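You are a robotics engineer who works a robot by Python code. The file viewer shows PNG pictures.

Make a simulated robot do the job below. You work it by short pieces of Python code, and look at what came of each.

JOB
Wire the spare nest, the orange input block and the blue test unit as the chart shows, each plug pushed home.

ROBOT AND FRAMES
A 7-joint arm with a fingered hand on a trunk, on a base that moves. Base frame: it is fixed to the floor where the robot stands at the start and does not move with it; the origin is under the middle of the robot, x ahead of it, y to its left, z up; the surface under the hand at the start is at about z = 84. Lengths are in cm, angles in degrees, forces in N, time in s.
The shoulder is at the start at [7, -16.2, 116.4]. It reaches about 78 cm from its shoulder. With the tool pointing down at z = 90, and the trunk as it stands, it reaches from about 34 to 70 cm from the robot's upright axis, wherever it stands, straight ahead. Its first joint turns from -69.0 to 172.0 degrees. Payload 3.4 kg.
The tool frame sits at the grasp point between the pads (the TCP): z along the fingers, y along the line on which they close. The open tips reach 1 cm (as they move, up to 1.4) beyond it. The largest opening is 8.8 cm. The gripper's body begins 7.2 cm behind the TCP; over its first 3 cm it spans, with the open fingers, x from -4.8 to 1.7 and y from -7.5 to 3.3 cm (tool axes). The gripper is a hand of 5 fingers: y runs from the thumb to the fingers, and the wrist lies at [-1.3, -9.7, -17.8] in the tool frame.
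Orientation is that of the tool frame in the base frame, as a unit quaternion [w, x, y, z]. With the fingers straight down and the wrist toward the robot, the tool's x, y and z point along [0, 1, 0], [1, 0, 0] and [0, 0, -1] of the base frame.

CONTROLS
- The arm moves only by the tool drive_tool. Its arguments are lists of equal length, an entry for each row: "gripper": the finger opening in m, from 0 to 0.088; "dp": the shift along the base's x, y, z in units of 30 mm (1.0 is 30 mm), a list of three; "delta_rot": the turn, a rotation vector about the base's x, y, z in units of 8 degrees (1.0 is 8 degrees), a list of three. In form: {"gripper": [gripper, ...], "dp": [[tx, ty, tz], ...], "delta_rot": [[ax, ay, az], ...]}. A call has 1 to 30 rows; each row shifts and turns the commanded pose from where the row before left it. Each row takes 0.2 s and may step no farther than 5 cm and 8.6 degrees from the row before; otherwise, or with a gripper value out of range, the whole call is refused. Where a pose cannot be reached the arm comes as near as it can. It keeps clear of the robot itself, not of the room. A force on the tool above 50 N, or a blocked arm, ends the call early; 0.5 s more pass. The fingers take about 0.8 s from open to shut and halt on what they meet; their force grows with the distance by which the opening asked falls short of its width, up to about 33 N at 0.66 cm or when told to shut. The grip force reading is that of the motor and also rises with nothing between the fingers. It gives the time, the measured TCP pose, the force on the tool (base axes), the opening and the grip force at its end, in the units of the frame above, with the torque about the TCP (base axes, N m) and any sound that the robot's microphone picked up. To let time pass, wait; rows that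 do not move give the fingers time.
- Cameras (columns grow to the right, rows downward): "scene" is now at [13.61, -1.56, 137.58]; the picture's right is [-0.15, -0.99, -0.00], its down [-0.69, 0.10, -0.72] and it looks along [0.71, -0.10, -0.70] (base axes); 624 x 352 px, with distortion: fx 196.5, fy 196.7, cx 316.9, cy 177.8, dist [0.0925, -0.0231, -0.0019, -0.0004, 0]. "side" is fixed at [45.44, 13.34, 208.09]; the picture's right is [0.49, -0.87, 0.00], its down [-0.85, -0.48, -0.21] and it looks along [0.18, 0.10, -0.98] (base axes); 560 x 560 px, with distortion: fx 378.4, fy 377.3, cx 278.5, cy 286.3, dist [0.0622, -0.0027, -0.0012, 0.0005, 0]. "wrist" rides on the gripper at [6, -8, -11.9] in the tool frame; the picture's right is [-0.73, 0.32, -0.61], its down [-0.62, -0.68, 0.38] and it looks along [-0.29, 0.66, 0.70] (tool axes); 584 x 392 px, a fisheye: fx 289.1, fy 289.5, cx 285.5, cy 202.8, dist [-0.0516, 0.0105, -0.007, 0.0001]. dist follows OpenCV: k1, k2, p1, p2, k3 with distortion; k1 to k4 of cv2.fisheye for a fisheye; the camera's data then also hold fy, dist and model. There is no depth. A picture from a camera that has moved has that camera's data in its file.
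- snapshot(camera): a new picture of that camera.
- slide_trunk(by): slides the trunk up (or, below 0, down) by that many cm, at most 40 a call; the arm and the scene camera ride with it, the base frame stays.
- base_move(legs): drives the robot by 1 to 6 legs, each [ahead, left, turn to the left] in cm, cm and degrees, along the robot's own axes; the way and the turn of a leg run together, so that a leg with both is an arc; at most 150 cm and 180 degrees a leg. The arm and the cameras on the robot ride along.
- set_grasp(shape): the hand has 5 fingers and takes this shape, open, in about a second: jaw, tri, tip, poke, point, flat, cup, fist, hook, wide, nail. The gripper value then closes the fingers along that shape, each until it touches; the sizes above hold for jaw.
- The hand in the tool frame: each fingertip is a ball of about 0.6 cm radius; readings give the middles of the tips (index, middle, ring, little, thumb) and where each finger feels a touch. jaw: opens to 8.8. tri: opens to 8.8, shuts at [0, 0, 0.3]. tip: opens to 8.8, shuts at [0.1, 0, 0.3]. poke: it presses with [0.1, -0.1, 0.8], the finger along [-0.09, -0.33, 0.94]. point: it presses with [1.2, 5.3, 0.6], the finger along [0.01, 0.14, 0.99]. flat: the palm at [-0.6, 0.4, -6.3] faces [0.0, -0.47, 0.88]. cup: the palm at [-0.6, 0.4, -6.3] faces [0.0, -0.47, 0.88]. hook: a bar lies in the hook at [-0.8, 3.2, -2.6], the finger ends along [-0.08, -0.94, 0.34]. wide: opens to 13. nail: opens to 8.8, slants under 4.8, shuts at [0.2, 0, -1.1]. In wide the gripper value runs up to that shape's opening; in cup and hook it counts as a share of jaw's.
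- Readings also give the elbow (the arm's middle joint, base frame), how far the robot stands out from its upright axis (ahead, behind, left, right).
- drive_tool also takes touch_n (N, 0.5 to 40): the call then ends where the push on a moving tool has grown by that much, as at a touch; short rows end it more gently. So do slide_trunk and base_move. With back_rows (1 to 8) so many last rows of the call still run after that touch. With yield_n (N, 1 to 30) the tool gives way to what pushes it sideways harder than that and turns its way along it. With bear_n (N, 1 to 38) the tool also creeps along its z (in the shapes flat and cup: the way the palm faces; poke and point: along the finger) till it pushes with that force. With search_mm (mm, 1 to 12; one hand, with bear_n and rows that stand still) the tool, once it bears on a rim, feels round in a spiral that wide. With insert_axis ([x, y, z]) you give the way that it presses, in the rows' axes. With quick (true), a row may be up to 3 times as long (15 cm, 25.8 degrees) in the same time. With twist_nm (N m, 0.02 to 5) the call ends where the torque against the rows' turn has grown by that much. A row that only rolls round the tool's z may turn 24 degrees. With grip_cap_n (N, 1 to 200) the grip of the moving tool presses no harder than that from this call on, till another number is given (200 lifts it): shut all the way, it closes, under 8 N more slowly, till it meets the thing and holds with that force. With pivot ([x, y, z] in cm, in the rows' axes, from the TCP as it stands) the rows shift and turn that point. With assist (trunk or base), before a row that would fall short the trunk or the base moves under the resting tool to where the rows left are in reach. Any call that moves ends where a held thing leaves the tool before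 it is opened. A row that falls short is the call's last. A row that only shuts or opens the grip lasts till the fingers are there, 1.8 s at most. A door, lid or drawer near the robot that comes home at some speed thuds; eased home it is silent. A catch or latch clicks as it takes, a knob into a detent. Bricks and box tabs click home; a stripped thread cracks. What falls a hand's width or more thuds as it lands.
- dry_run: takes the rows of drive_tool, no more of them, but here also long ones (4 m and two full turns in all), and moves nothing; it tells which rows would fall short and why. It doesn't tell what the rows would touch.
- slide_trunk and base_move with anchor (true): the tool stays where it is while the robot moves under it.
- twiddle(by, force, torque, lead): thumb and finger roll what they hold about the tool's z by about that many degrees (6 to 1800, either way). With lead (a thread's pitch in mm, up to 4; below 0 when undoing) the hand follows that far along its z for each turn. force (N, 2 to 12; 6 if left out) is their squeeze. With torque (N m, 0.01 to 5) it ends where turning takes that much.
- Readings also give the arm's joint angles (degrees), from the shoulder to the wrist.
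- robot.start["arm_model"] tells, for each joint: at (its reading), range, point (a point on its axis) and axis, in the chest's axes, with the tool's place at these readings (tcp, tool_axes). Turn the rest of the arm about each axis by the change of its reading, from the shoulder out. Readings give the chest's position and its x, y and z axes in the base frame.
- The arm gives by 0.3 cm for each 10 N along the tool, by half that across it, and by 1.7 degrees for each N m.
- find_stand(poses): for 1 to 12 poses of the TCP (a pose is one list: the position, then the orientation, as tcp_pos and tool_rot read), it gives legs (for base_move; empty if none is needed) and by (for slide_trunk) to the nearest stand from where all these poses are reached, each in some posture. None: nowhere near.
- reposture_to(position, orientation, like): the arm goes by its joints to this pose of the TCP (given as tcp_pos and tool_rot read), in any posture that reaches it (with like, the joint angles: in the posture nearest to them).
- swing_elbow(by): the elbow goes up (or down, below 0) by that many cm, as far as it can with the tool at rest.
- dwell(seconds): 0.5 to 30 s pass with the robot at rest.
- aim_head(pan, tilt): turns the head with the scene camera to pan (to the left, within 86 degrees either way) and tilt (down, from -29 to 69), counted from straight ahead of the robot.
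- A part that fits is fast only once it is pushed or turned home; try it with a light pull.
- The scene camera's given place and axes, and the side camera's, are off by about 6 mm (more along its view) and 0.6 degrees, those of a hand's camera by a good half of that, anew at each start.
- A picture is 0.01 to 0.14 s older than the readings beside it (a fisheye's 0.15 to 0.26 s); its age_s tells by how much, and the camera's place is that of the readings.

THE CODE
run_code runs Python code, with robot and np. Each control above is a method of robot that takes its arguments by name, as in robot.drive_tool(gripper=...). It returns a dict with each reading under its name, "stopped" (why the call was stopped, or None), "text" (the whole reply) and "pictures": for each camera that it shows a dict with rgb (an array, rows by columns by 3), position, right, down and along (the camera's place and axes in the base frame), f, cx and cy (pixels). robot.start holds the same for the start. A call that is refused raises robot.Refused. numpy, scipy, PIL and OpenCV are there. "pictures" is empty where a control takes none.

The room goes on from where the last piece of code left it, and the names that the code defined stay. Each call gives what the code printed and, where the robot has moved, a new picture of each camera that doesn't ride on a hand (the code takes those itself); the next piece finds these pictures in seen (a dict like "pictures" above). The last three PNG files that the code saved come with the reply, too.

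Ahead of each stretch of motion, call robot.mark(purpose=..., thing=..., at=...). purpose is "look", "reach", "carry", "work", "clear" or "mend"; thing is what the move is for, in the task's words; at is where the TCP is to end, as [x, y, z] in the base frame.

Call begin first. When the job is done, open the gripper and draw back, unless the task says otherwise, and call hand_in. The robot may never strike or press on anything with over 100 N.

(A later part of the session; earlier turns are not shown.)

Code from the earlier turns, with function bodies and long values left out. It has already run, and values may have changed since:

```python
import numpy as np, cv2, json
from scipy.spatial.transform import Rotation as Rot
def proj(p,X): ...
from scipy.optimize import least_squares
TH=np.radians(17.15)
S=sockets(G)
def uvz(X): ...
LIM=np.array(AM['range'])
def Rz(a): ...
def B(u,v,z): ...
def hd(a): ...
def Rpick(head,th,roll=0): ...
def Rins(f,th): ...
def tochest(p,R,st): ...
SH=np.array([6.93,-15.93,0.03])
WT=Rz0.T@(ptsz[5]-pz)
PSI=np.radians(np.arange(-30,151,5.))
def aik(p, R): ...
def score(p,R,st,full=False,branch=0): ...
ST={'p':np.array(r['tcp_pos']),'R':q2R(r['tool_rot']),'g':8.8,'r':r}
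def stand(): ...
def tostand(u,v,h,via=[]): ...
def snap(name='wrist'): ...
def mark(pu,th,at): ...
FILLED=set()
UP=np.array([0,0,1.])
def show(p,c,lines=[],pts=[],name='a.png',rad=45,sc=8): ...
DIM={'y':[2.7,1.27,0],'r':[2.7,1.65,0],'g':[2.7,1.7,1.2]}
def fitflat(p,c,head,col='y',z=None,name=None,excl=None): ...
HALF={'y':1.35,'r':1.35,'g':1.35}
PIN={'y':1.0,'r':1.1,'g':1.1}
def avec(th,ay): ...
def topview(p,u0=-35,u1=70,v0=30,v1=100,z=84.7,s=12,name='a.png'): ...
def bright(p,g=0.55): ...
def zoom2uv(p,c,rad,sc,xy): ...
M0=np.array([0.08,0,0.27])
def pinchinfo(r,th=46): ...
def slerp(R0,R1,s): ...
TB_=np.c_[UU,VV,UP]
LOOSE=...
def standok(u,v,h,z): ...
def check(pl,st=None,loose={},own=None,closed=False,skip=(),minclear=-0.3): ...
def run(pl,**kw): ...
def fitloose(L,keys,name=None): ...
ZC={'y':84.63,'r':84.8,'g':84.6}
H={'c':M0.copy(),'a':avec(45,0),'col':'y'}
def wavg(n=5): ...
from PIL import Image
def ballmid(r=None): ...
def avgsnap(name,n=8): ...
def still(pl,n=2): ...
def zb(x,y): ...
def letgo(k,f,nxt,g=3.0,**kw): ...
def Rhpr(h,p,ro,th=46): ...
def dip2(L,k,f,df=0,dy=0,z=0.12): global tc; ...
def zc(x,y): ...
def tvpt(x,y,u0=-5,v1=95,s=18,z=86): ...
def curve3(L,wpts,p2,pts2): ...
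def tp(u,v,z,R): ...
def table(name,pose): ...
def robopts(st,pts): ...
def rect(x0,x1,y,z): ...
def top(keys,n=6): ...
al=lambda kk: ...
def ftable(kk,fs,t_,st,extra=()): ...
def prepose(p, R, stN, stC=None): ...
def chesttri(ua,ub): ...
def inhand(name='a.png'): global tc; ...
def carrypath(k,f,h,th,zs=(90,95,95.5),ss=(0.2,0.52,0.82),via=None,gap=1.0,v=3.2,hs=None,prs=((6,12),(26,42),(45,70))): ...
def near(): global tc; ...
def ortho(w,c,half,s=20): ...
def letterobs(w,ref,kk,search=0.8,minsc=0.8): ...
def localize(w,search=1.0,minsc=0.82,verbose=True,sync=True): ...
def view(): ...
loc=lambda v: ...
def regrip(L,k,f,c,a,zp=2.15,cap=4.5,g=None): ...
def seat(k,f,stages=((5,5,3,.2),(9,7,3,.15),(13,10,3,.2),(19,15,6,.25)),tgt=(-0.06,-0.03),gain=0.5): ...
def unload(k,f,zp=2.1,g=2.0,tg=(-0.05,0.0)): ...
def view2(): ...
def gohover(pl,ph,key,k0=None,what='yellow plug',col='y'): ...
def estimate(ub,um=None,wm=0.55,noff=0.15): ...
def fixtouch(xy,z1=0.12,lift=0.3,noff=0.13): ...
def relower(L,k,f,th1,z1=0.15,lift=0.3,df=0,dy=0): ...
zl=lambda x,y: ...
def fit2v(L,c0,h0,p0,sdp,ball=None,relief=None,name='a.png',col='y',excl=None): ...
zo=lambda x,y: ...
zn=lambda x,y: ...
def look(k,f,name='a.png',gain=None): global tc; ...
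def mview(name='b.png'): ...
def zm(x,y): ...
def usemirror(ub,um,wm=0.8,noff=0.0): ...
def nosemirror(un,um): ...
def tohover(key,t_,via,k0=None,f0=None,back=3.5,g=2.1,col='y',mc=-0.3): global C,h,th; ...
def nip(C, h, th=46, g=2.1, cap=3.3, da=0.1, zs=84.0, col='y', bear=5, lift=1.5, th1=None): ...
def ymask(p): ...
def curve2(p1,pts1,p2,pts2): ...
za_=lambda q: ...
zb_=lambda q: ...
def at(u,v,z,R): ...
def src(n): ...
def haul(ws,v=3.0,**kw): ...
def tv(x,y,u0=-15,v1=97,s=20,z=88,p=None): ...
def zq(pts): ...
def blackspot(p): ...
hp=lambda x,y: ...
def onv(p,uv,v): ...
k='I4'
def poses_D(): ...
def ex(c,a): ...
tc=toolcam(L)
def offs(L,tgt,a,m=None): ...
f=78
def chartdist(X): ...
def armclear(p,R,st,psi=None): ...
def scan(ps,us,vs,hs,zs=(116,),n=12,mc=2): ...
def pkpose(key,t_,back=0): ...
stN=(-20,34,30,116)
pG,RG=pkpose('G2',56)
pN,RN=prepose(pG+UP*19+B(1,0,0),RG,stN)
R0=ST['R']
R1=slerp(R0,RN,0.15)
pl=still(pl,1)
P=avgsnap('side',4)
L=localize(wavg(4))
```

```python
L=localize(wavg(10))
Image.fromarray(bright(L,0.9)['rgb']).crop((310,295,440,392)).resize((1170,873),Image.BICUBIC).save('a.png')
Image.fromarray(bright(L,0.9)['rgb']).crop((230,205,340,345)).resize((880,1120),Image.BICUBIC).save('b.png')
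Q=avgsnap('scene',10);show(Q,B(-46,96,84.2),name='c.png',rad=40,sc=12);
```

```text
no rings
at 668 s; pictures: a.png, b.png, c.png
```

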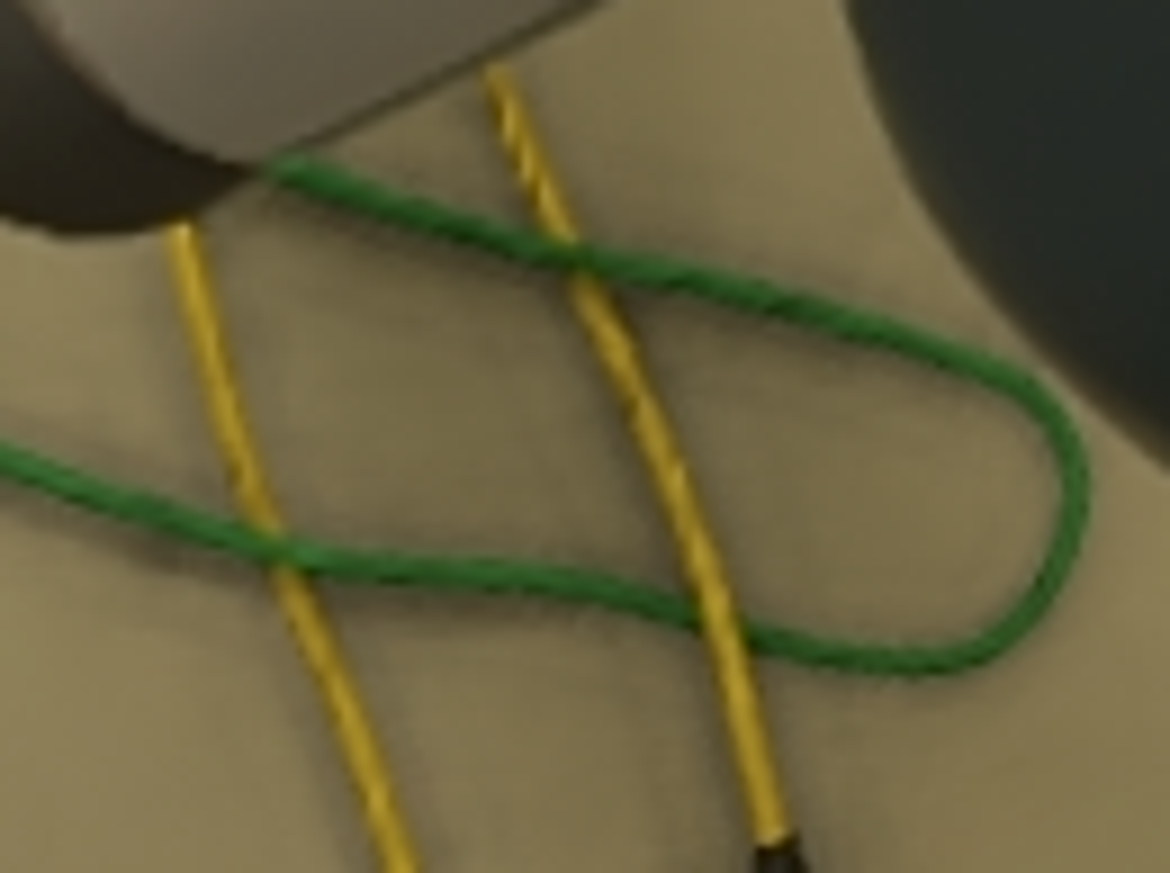

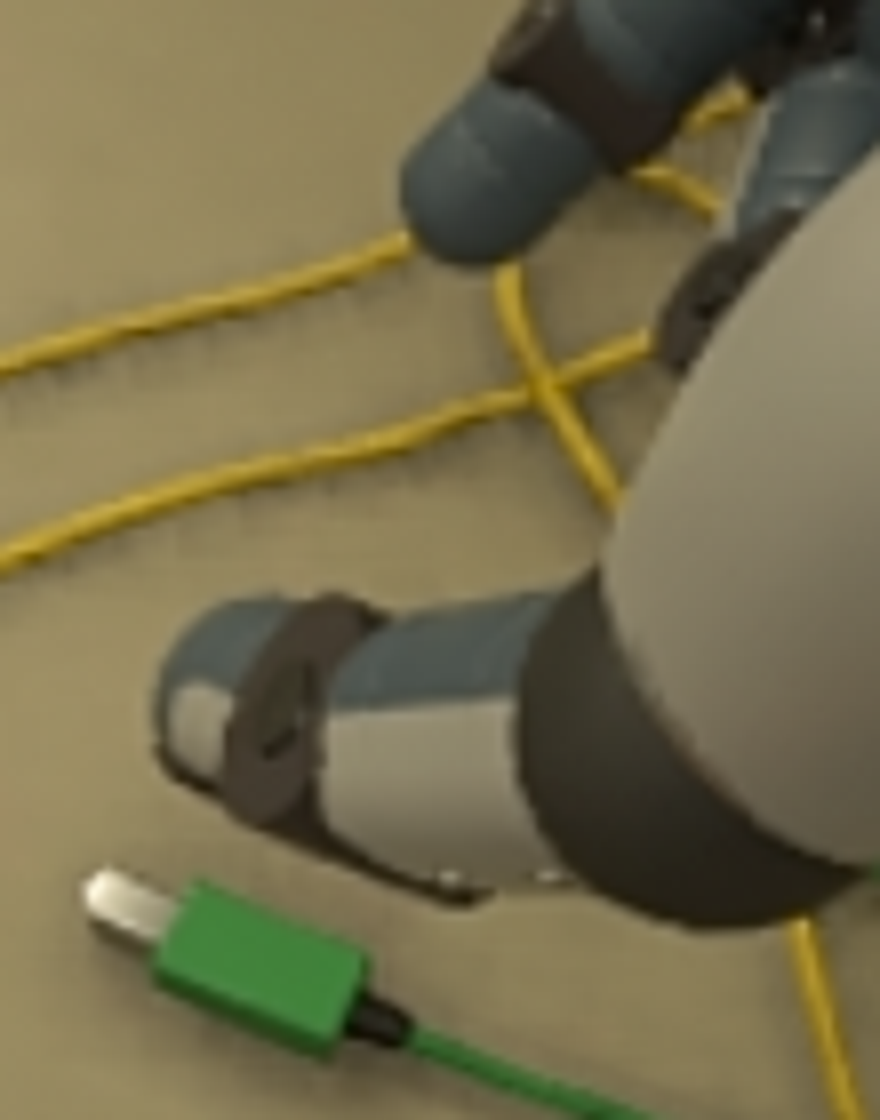

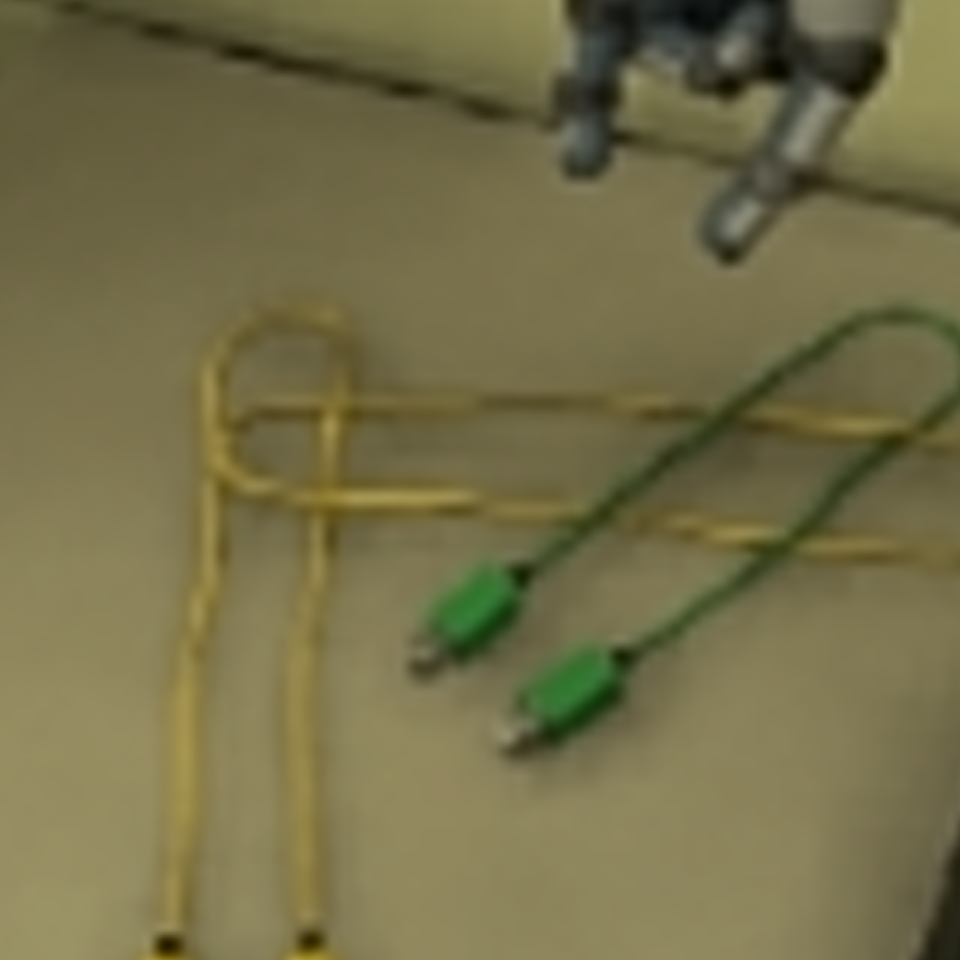

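```python
C,h,e=fitflat(L,B(-40.5,88.6,84.6),158,'g');print(uvz(C),h,e);LOOSE['G2']=(*uvz(C)[:2],h)
fitloose(L,['K1','K2'])
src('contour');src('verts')
pl,ph=tohover('G2',56,[],g=2.6,col='g',back=4)
L,C,h=gohover(pl,ph,'G2',what='green BUS plug',col='g')
L=localize(wavg(10));show(bright(L,0.8),C,name='b.png',rad=50,sc=10);
```

```text
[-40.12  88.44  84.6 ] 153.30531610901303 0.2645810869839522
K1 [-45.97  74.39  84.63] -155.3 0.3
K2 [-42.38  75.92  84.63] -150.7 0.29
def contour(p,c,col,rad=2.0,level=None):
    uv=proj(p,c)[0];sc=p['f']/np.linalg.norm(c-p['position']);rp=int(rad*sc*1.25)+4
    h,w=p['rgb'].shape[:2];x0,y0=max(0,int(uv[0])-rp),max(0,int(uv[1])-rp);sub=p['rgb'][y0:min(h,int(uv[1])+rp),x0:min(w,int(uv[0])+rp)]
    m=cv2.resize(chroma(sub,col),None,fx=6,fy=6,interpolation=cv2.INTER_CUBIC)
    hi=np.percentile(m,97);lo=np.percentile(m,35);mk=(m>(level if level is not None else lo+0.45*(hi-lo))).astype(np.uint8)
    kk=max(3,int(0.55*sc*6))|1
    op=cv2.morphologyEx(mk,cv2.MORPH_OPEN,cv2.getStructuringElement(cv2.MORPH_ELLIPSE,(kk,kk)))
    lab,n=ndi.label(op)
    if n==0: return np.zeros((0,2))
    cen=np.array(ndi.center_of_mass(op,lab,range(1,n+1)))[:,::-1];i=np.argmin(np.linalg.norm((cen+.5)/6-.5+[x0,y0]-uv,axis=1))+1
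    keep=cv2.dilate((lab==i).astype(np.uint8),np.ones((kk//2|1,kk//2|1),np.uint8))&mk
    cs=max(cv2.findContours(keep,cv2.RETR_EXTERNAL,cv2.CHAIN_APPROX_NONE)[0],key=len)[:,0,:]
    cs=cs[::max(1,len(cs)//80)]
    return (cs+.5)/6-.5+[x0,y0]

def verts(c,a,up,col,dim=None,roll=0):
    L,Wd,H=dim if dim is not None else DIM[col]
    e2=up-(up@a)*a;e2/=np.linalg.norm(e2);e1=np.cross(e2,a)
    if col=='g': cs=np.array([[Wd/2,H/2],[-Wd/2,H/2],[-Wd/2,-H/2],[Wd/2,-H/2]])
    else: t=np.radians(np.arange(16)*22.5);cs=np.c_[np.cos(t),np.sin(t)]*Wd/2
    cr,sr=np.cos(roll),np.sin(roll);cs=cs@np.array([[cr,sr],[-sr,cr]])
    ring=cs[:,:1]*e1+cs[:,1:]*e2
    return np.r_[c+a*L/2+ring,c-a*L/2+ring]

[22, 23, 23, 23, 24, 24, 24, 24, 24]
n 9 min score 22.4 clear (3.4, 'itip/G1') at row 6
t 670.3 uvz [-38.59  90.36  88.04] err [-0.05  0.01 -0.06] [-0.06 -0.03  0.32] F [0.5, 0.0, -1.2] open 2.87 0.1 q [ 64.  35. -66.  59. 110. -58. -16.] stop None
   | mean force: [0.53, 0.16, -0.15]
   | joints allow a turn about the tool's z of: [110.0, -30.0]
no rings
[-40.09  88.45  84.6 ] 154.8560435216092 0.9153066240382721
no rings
at 670 s; pictures: scene, side, a.png, b.png
```

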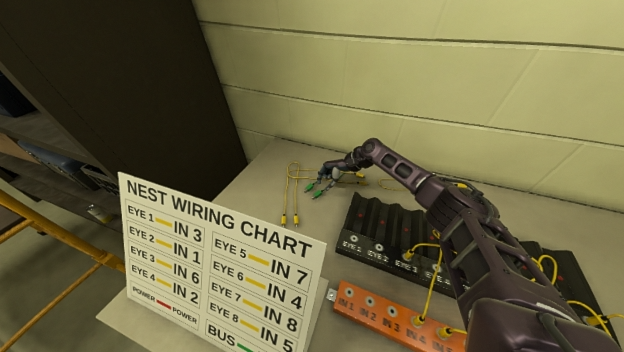

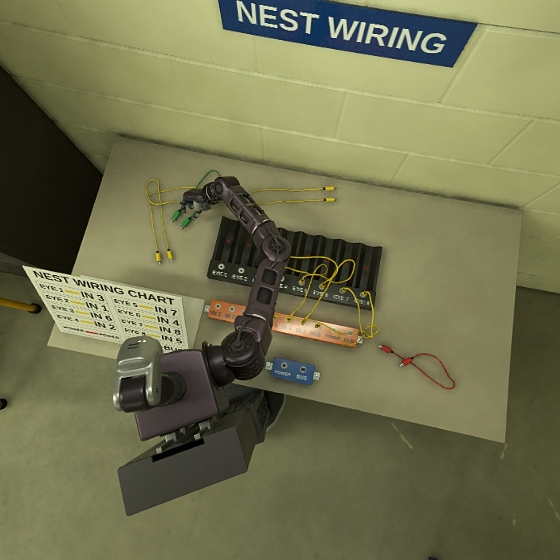

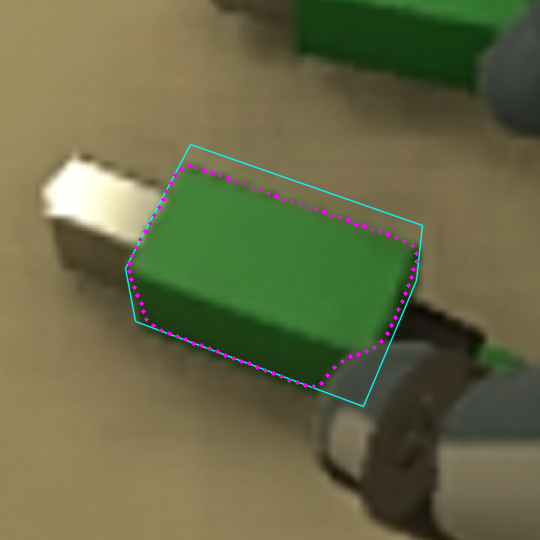

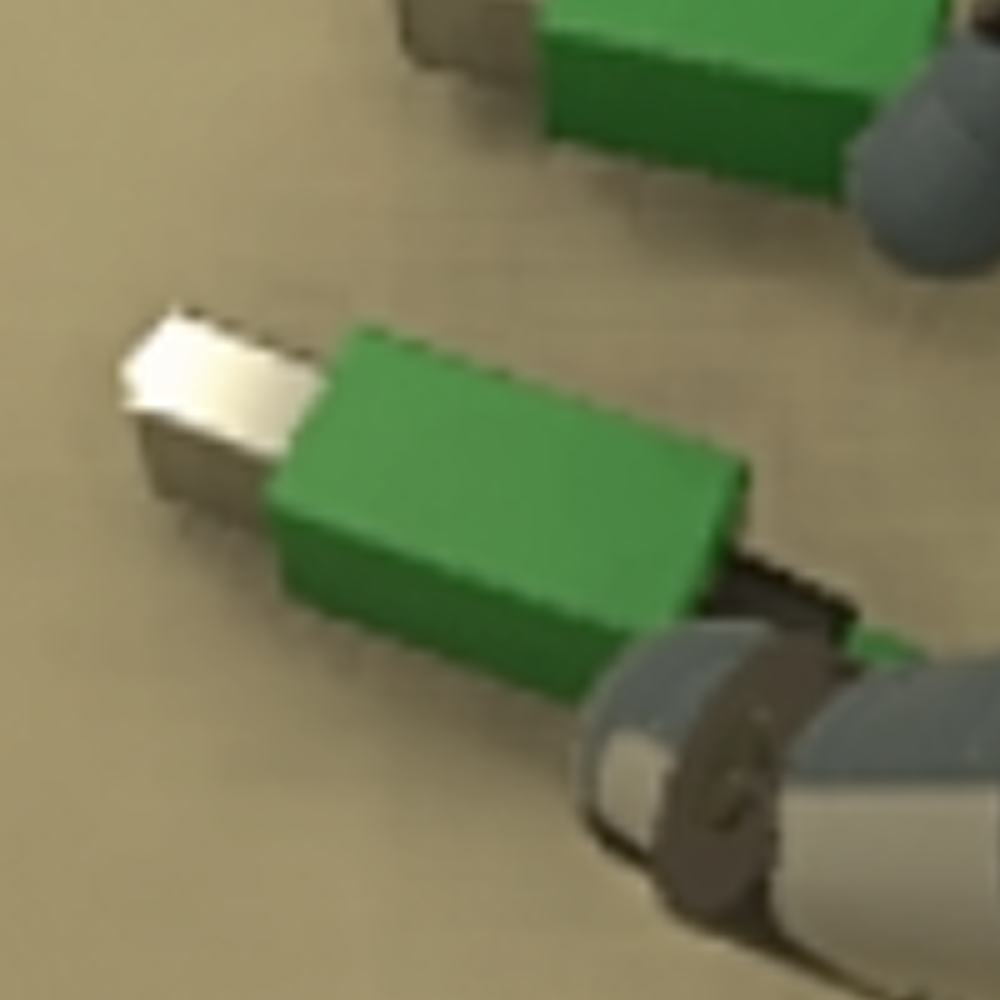

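```python
zz=lambda *q:zoom2uv(L,C,50,10,q)
ob={'tfl':zz(362,327),'trl':zz(751,463),'tfr':zz(267,490),'bfr':zz(285,598)}
def gpts(x):
    a=hd(x[2]);y=hd(x[2]-90);c=np.r_[x[:2],84];Lg,W,Ht=x[3:6]
    return {'tfl':c+a*Lg/2+y*W/2+UP*Ht,'trl':c-a*Lg/2+y*W/2+UP*Ht,'tfr':c+a*Lg/2-y*W/2+UP*Ht,'bfr':c+a*Lg/2-y*W/2,'trr':c-a*Lg/2-y*W/2+UP*Ht,'brr':c-a*Lg/2-y*W/2}
def lined(P0,P1,q): d=(P1-P0)/np.linalg.norm(P1-P0);return (q-P0)@np.array([-d[1],d[0]])
def res(x):
    g={k_:proj(L,v)[0] for k_,v in gpts(x).items()}
    return np.r_[np.concatenate([g[k_]-ob[k_] for k_ in ob]),lined(g['tfr'],g['trr'],zz(640,633)),lined(g['bfr'],g['brr'],zz(575,705)),lined(g['trl'],g['trr'],zz(672,622))]
s=least_squares(res,np.r_[C[:2],h,2.7,1.5,1.3]);x=s.x;print(uvz(np.r_[x[:2],84]),x[2:],np.abs(s.fun).max())
a=hd(x[2]);y=hd(x[2]-90);c=np.r_[x[:2],84+x[5]/2]
def pres(z):
    f_=lambda l,w,hh:proj(L,c+a*(x[3]/2+l)+y*w+UP*hh)[0]
    return np.r_[f_(z[0],z[1]/2,z[2]/2)-zz(178,312),f_(z[0],-z[1]/2,z[2]/2)-zz(127,409),f_(z[0],-z[1]/2,-z[2]/2)-zz(157,497),lined(f_(0,z[1]/2,z[2]/2),f_(1,z[1]/2,z[2]/2),zz(328,371)),lined(f_(0,-z[1]/2,z[2]/2),f_(1,-z[1]/2,z[2]/2),zz(283,457))]
s2=least_squares(pres,[1.1,0.6,0.8]);print('pin len, width, height',s2.x,s2.fun.round(1))
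for nm in ('TB','IB'): print(nm,uvz(S[nm]))
show(avgsnap('side',10),S['TB'],name='a.png',rad=12,sc=30);
```

```text
[-39.85  88.45  84.  ] [154.03   2.66   1.37   1.4 ] 0.4512619619719658
pin len, width, height [1.15 0.77 1.12] [ 0.7 -0.2  0.5 -0.8 -0.5 -0.8 -0.5  0.4]
TB [ 8.09 48.04 87.38]
IB [20.66 62.11 86.97]
at 670 s; pictures: a.png
```

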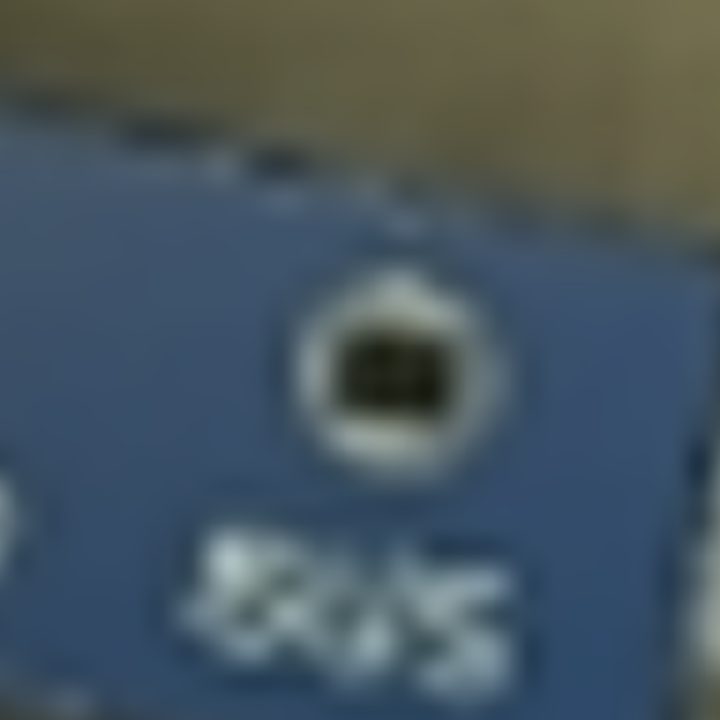

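```python
DIM['g']=[2.66,1.38,1.40];ZC['g']=84.70;HALF['g']=1.33;PIN['g']=1.3
C,h,e=fitflat(L,B(-39.85,88.45,84.7),154,'g',name='a.png');print(uvz(C),h,e)
print([(t_,round(float(score(C-Rpick(h,t_)@M0,Rpick(h,t_),stand())))) for t_ in (42,46,50,56)])
def inspose(k_,f_,t_,z=1.6): R=Rins(f_,t_);return S[k_]+[0,0,z]-R@M0,R
Rg1=Rpick(98,50)
ps=[inspose('TB',90,44),inspose('TB',90,60),inspose('IB',90,44),inspose('IB',90,60),(tp(-14,51,84.7,Rg1),Rg1)]
scan(ps,range(6,44,6),range(-4,22,4),(30,45,60,75),(116,124,132),n=12)
```

```text
[-39.91  88.43  84.7 ] 153.99678883164586 0.3240947156142884
[(42, 8), (46, 15), (50, 21), (56, 24)]
(15, (42, 20, 45, 116), 22.7, [23, 23, 23, 18, 15])
(14, (42, 16, 45, 116), 22.7, [24, 23, 20, 14, 17])
(13, (42, 20, 75, 132), 22.7, [25, 22, 13, 17, 25])
(13, (42, 16, 60, 116), 22.7, [24, 24, 20, 13, 15])
(11, (42, 20, 60, 124), 22.7, [24, 24, 22, 11, 19])
(10, (42, 20, 60, 116), 22.7, [24, 23, 23, 18, 10])
(10, (36, 16, 45, 116), 22.7, [24, 23, 17, 10, 14])
(9, (42, 16, 75, 116), 22.7, [24, 24, 10, 10, 9])
(9, (36, 20, 45, 116), 22.7, [23, 23, 23, 15, 9])
(9, (30, 20, 30, 116), 22.7, [23, 23, 18, 10, 9])
(8, (42, 12, 45, 116), 22.7, [24, 23, 14, 8, 19])
(8, (36, 20, 45, 124), 22.7, [24, 24, 19, 8, 16])
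at 670 s; pictures: a.png
```

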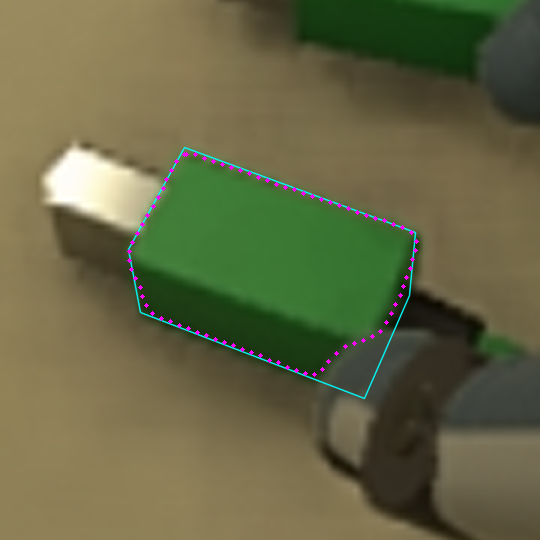

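```python
th=45;stR=(42,19,45,116)
def sc_(w,st,t_=None):
    R=Rhpr(*w[3:6],t_ or th);return round(float(score(tp(*w[:3],R),R,st)))
for w in [(-37,89,90,156,5,5),(-26,92,96,160,8,15),(-26,92,96,150,8,15),(-13,95,102,150,10,30),(-13,95,102,135,10,30),(-10,92,118,125,15,55),(-10,92,118,110,15,55)]: print(w,sc_(w,stand()))
for pt in [(-14,84,141),(-25,82,141),(-14,84,135)]:
    for pit in (10,30): print(pt,pit,[sc_((*pt,hh,pit,85),stand()) for hh in (60,75,90,105,120)])
pN,_=prepose(B(-14,84,141),np.eye(3),stand(),stR);print('rides to',uvz(pN))
for pt in [(-10,51,128),(-10,51,135),(0,51,112),(14,51,99),(20,51,97)]:
    for pit in (15,45): print(pt,pit,[sc_((*pt,hh,pit,85),stR) for hh in (90,105,120,140,160,180)])
```

```text
(-37, 89, 90, 156, 5, 5) 23
(-26, 92, 96, 160, 8, 15) 10
(-26, 92, 96, 150, 8, 15) 23
(-13, 95, 102, 150, 10, 30) 2
(-13, 95, 102, 135, 10, 30) 21
(-10, 92, 118, 125, 15, 55) 25
(-10, 92, 118, 110, 15, 55) 25
(-14, 84, 141) 10 [10, 14, 22, 24, 24]
(-14, 84, 141) 30 [7, 23, 24, 24, 24]
(-25, 82, 141) 10 [-5, 10, 16, 24, 25]
(-25, 82, 141) 30 [1, 14, 25, 25, 25]
(-14, 84, 135) 10 [1, 6, 15, 25, 24]
(-14, 84, 135) 30 [8, 13, 23, 24, 24]
rides to [ 33.29  68.77 140.94]
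(-10, 51, 128) 15 [11, 21, 25, 25, 25, 9]
(-10, 51, 128) 45 [9, 21, 24, 25, 25, -38]
(-10, 51, 135) 15 [9, 19, 25, 25, 25, -10]
(-10, 51, 135) 45 [10, 22, 24, 25, 24, -40]
(0, 51, 112) 15 [0, 10, 21, 24, 21, 19]
(0, 51, 112) 45 [-5, 4, 21, 24, 24, 22]
(14, 51, 99) 15 [-18, -9, 4, 23, 12, 10]
(14, 51, 99) 45 [-18, -9, 3, 13, 17, 15]
(20, 51, 97) 15 [-24, -12, 3, 18, 10, 6]
(20, 51, 97) 45 [-40, -40, -1, 10, 16, 13]
at 670 s; pictures: none, as the robot has not moved
```

```python
H['col']='g'
mark('reach','green BUS plug',C)
r,L=nip(C,h,th=45,g=2.3,cap=5,da=0.2,col='g')
L=inhand();print(H)
```

```text
t 671.4 uvz [-39.83  88.73  85.21] err [-0.14  0.    0.1 ] [-0.05 -0.05  0.05] F [-0.1, -0.3, 1.0] open 2.19 0.1 q [ 59.  28. -61.  45. 118. -64. -25.] stop None
   | joints allow a turn about the tool's z of: [100.0, -10.0]
no rings
refit [-0.03 -0.07  0.  ]
off: along -0.02 side -0.00 height 1.01 head 0.0 fit 0.27
t 673.6 uvz [-39.79  88.89  85.07] err [0.01 0.02 0.22] [ 0.21 -0.07  0.07] F [-0.5, 1.3, 5.1] open 0.93 5.1 q [ 59.  28. -60.  44. 118. -64. -26.] stop None
   | mean force: [0.34, 0.44, 5.49]
   | touch: [[-0.08, 0.88, 0.55], -, -, -, [-0.04, -0.91, 0.38]]
   | joints allow a turn about the tool's z of: [100.0, -10.0]
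   index centre f 0.13 y 1.21 a -0.01 contact-centre f 0.18 y -0.33 a 0.10
   thumb centre f -0.00 y -1.12 a 0.03 contact-centre f 0.16 y 0.21 a -0.04
expected c [ 0.16 -0.13  0.61]
t 674.8 uvz [-39.96  88.85  86.34] err [-0.03  0.11 -0.18] [-0.3  -0.12 -0.04] F [0.0, 0.2, 0.0] open 0.82 2.8 q [ 60.  29. -61.  48. 117. -64. -23.] stop None
   | mean force: [-0.4, 0.38, -0.08]
   | touch: [[0.02, 0.81, 0.41], -, -, -, [0.12, -0.7, 0.29]]
   | joints allow a turn about the tool's z of: [100.0, -10.0]
   index centre f 0.11 y 1.23 a 0.02 contact-centre f 0.04 y -0.42 a 0.04
   thumb centre f -0.00 y -1.12 a 0.03 contact-centre f -0.01 y 0.42 a 0.01
no rings
{'c': array([ 0.16, -0.13,  0.61]), 'a': array([0.71, 0.  , 0.71]), 'col': 'g'}
at 675 s; pictures: scene, side, a.png
```

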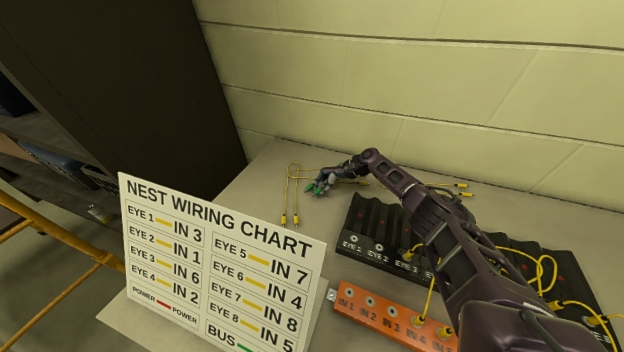

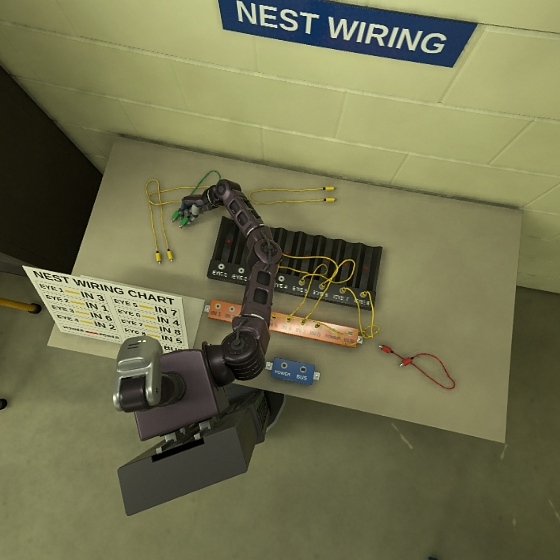

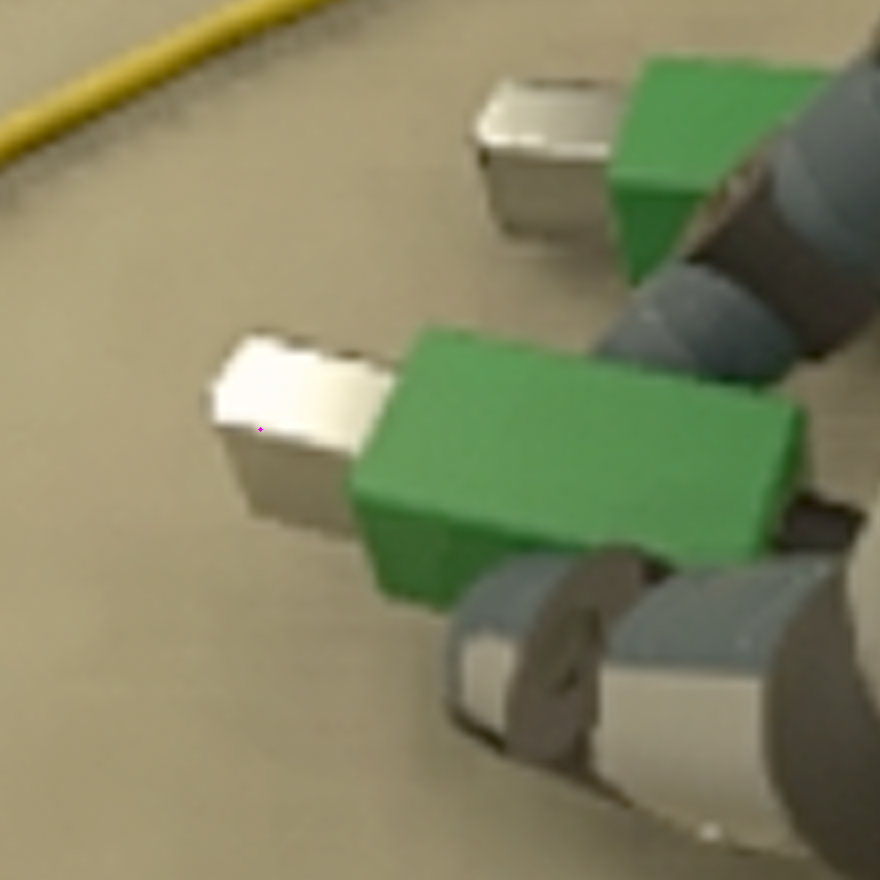

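```python
GP=[1.15,0.72,1.05]
def gcorn(c,Rg,gp=None):
    # Rg columns: a (pin), y (toward index), up (toward the camera side)
    gp=GP if gp is None else gp;a,y,u=Rg.T;Lg,W,Ht=DIM['g'];o={}
    for n1,s1 in (('t',1),('b',-1)):
        for n3,s3 in (('l',1),('r',-1)):
            for n2,s2 in (('f',1),('r',-1)): o[n1+n2+n3]=c+a*s2*Lg/2+y*s3*W/2+u*s1*Ht/2
            o['p'+n1+n3]=c+a*(Lg/2+gp[0])+y*s3*gp[1]/2+u*s1*gp[2]/2;o['q'+n1+n3]=c+a*Lg/2+y*s3*gp[1]/2+u*s1*gp[2]/2
    return o
def gfit(pts,lines=(),cam=None,z=None,name='b.png',free=False,sy=0.06):
    cam=cam or tc;z=z or zb;a0=H['a'];y0=np.array([0,1.,0]);y0=y0-a0*(y0@a0);y0/=np.linalg.norm(y0);R0=np.c_[a0,y0,np.cross(y0,a0)];bm=ballmid()
    def ps(x): return x[:3],Rot.from_rotvec(x[3:6]).as_matrix()@R0
    def res(x):
        c,Rg=ps(x);g={k_:proj(cam,v)[0] for k_,v in gcorn(c,Rg,x[6:9]).items()}
        e=[(g[k_]-z(*q))/0.35 for k_,q in pts.items()]+[[lined(g[k1],g[k2],z(*q))/0.35] for k1,k2,q in lines]
        return np.r_[np.concatenate(e),((c-bm)@Rg[:,1])/sy,(x[6:9]-GP)/(0.1 if free else 0.01)]
    s=least_squares(res,np.r_[H['c'],1e-3,1e-3,1e-3,GP],jac='3-point');c,Rg=ps(s.x);a=Rg[:,0];H.update(c=c,a=a,Rg=Rg)
    sd=np.sqrt(np.diag(np.linalg.inv(s.jac.T@s.jac)))
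    print('c',c,'theta %.1f ay %.1f roll %.1f'%(np.degrees(np.arctan2(a[0],a[2])),np.degrees(np.arcsin(a[1])),np.degrees(np.arcsin(Rg[1,2]))),'rel pinch a,y,up',(c-bm)@Rg,'pin',s.x[6:9],'cost %.1f'%s.cost,'sd',sd[:3],np.degrees(sd[3:6]))
    if name: g=gcorn(c,Rg,s.x[6:9]);show(bright(cam,0.7),M0+avec(46,0)*1.2,[proj(cam,[g[q] for q in ql]) for ql in (('tfl','trl','trr','tfr'),('tfr','bfr','brr','trr'),('ptl','qtl','qtr','ptr'),('ptr','pbr','qbr','qtr'))],[],name,rad=55,sc=8)
    return s.x
x=gfit({'tfl':(428,327),'trl':(806,402),'tfr':(351,484),'bfr':(381,596),'ptl':(250,337),'ptr':(216,424),'pbr':(250,515)},[('trl','trr',(765,545)),('tfr','trr',(600,545)),('bfr','brr',(445,612)),('ptl','qtl',(395,374)),('ptr','qtr',(358,452)),('pbr','qbr',(358,541))],free=True)
th=45
W=[(-37.5,89,90,155,5,5),(-26,93,96,150,8,15),(-13,97,101,138,10,30)]
pl=still(haul(W,v=2.8),1);print([round(float(score(p,R,stand()))) for p,R,_ in pl]);check(pl,closed=True)
```

```text
c [ 0.09 -0.06  0.54] theta 48.3 ay -3.7 roll -0.6 rel pinch a,y,up [ 0.17 -0.11 -0.14] pin [1.16 0.71 1.16] cost 11.8 sd [0.03 0.04 0.06] [0.6  0.73 0.68]
[20, 24, 24, 24, 24, 22, 22, 21, 20, 20, 18, 17, 16, 15, 15]
n 15 min score 15.0 clear (5.4, 'flange/3') at row 0
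at 675 s; pictures: scene, side, b.png
```

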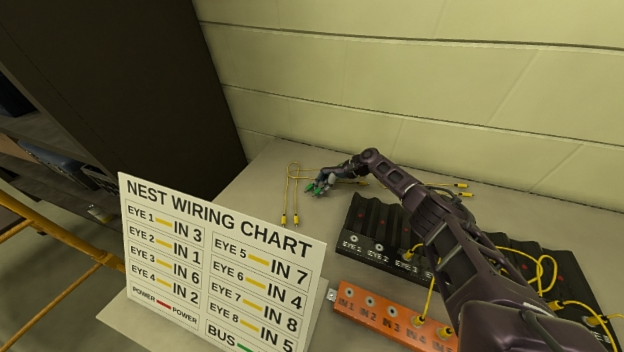

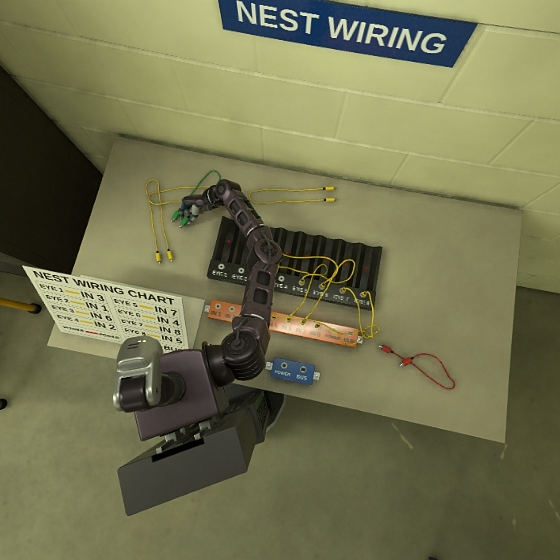

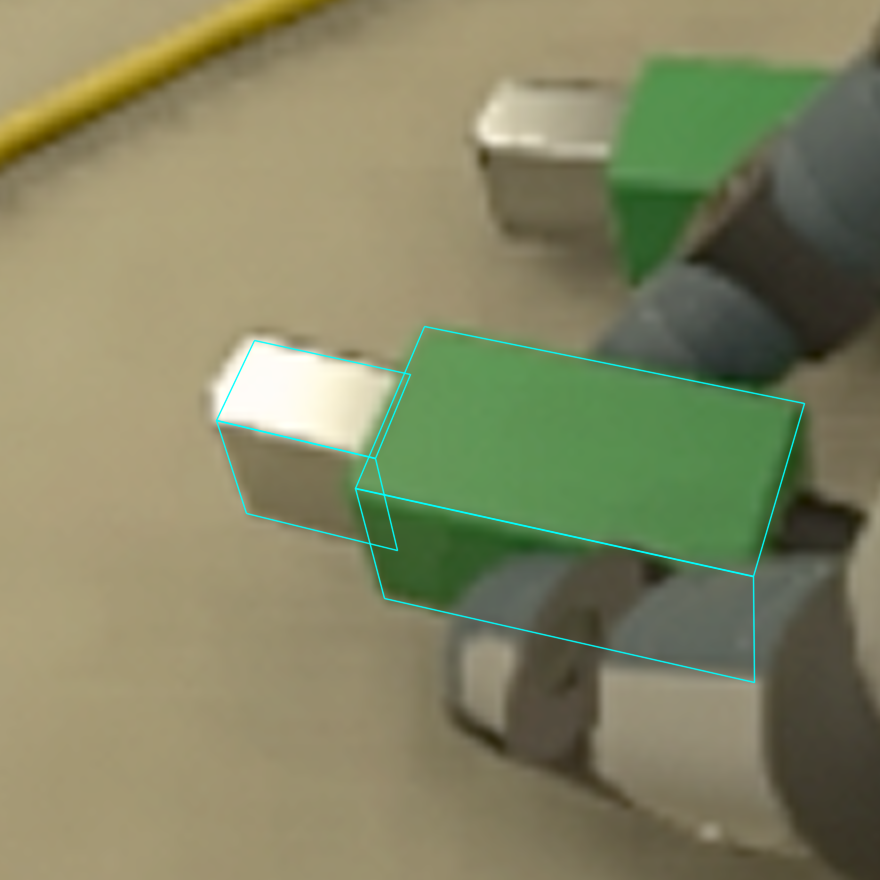

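```python
GP=[1.16,0.71,1.15];LOOSE.pop('G2')
mark('carry','green BUS lead to the blue test unit',S['TB']+[0,0,3])
r=run(pl,grip_cap_n=7);pinchinfo(r,th)
P=snap('side');topview(P,u0=-65,u1=15,v0=62,v1=116,z=84.4,s=13,name='b.png')
Q=snap('scene');show(Q,B(-30,96,88),name='c.png',rad=70,sc=7);
```

```text
t 678.4 uvz [-12.59  97.19 101.02] err [ 0.13 -0.18 -0.14] [-0.06  0.22  0.02] F [0.0, 0.4, 0.4] open 0.7 2.2 q [ 44.  70. -36.  65. 144. -66. -50.] stop None
   | touch: [[0.15, 0.72, 0.3], -, -, -, [0.06, -0.87, 0.2]]
   | joints allow a turn about the tool's z of: [100.0, -10.0]
   index centre f 0.03 y 0.95 a 0.06 contact-centre f -0.06 y -0.23 a 0.01
   thumb centre f -0.14 y -0.87 a -0.00 contact-centre f 0.11 y 0.00 a -0.06
at 678 s; pictures: scene, side, b.png, c.png
```

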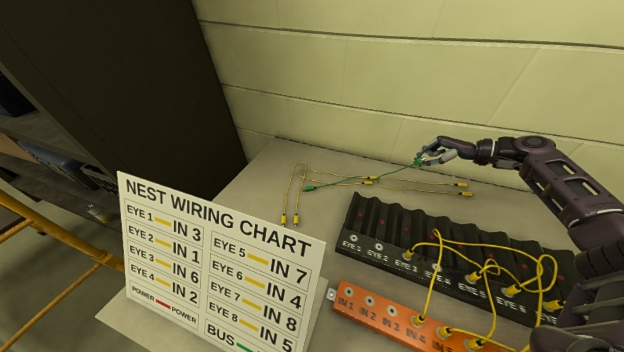

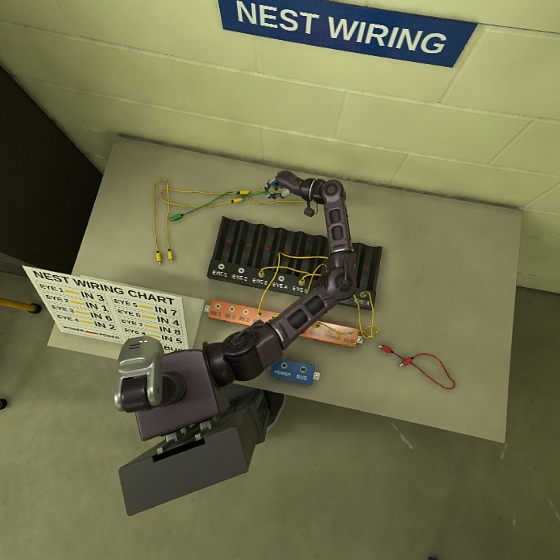

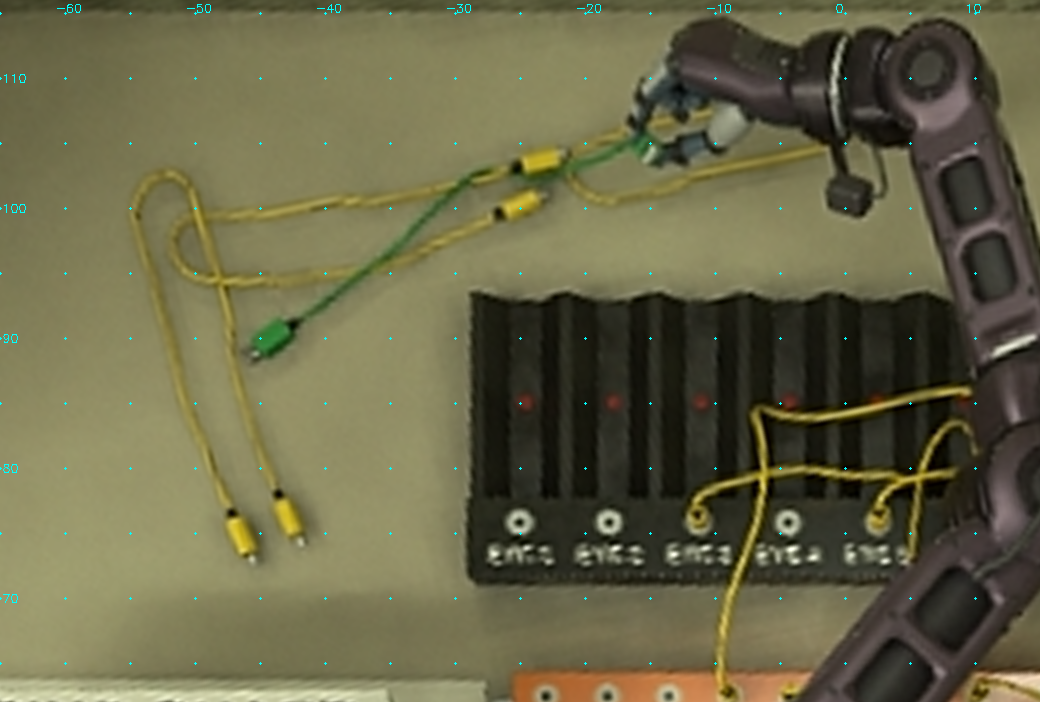

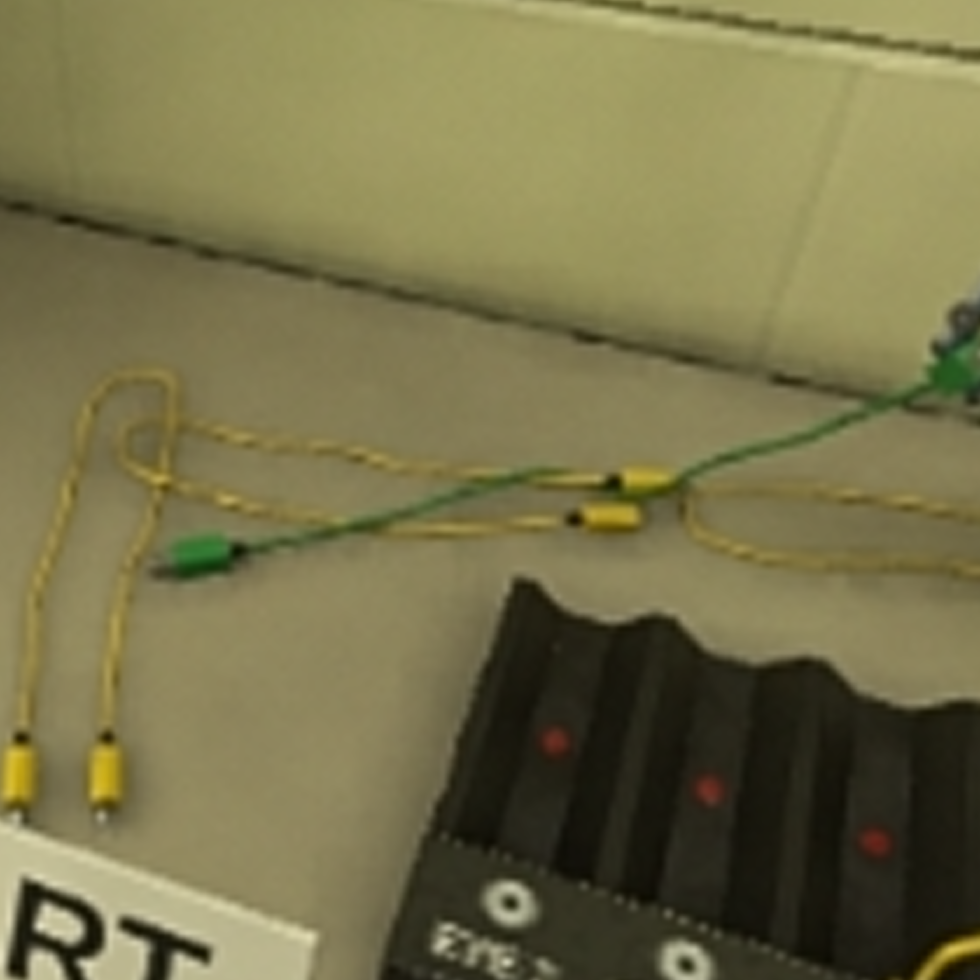

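```python
L=inhand();Image.fromarray(bright(L,0.8)['rgb']).resize((1168,784),Image.BICUBIC).save('b.png')
```

```text
at 678 s; pictures: a.png, b.png
```

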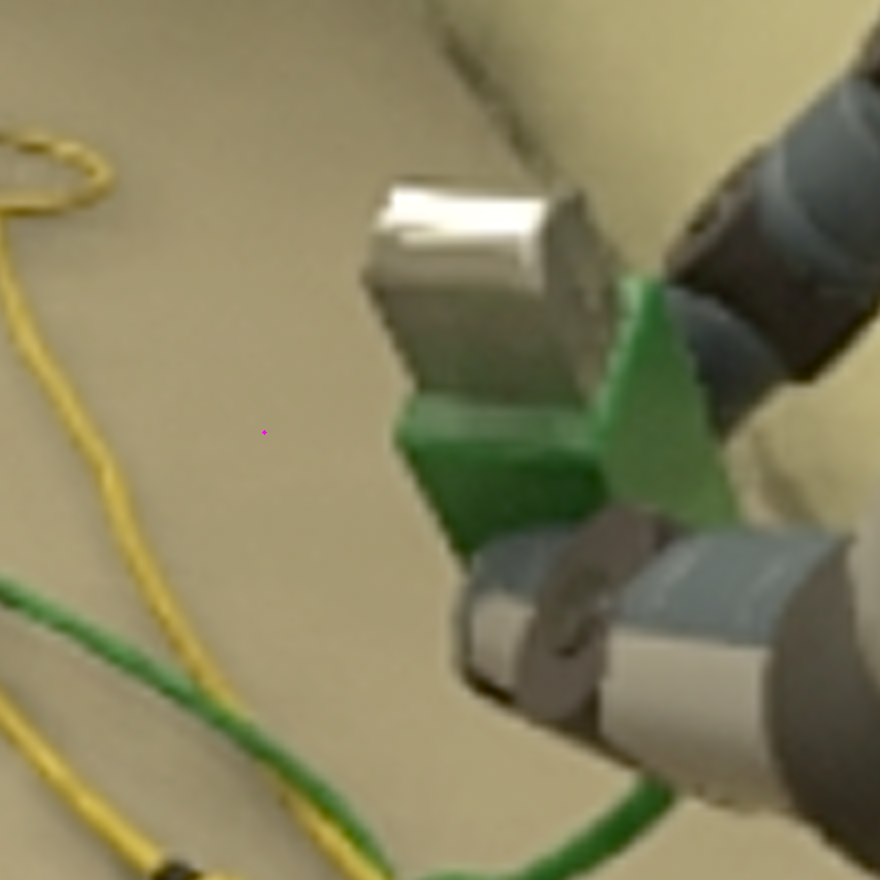

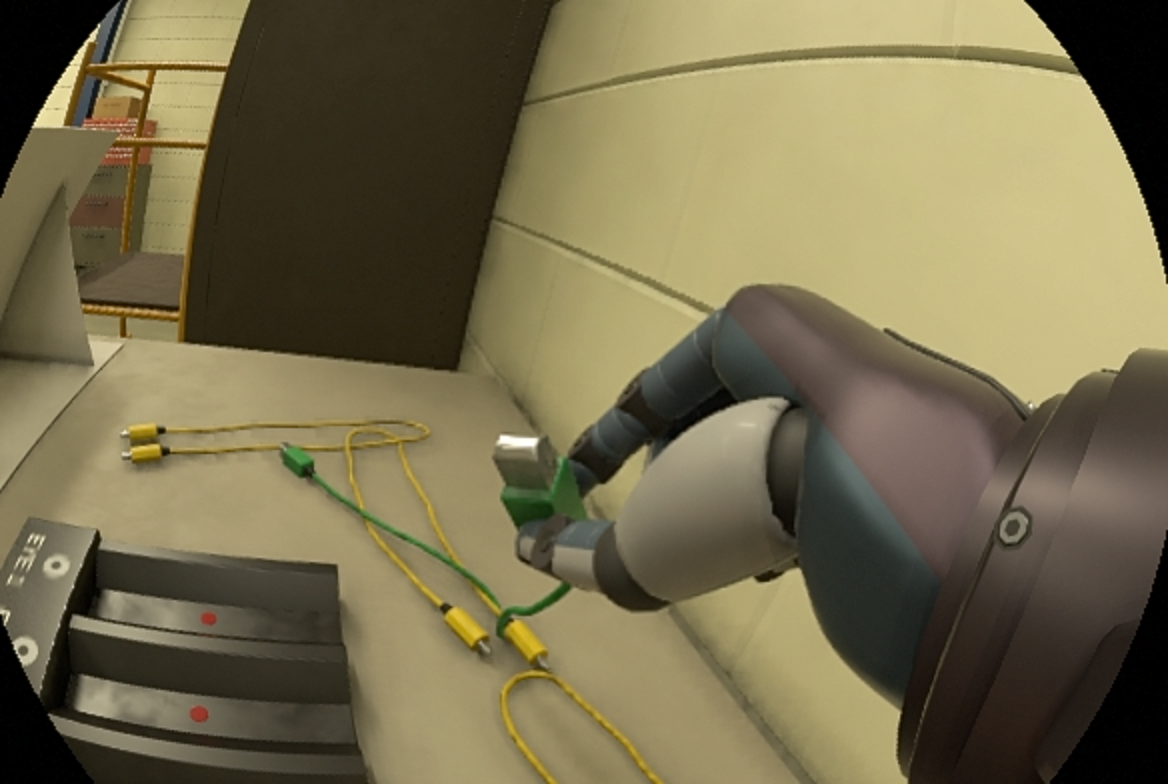

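```python
H['a']=avec(125,0);H['c']=np.array([0.2,0,0.0])
x=gfit({'tfr':(598,447),'bfr':(397,437),'tfl':(655,277),'pbr':(363,280),'ptl':(582,190)},[('bfr','brr',(465,555)),('tfl','trl',(742,520)),('tfr','trr',(608,500)),('pbr','qbr',(412,392))],sy=0.15)
print(ST['r']['fingertips'],ST['r']['finger_force'])
```

```text
c [0.23 0.08 0.55] theta 126.5 ay -1.8 roll 4.6 rel pinch a,y,up [-0.11  0.06 -0.29] pin [1.16 0.72 1.16] cost 24.7 sd [0.04 0.05 0.08] [0.8  0.77 0.85]
[[0.1, 0.95, 0.33], [-0.75, -0.28, -4.54], [-2.13, -0.56, -5.26], [-3.08, -0.57, -5.71], [0.18, -0.87, 0.17]] 2.2
at 678 s; pictures: b.png
```

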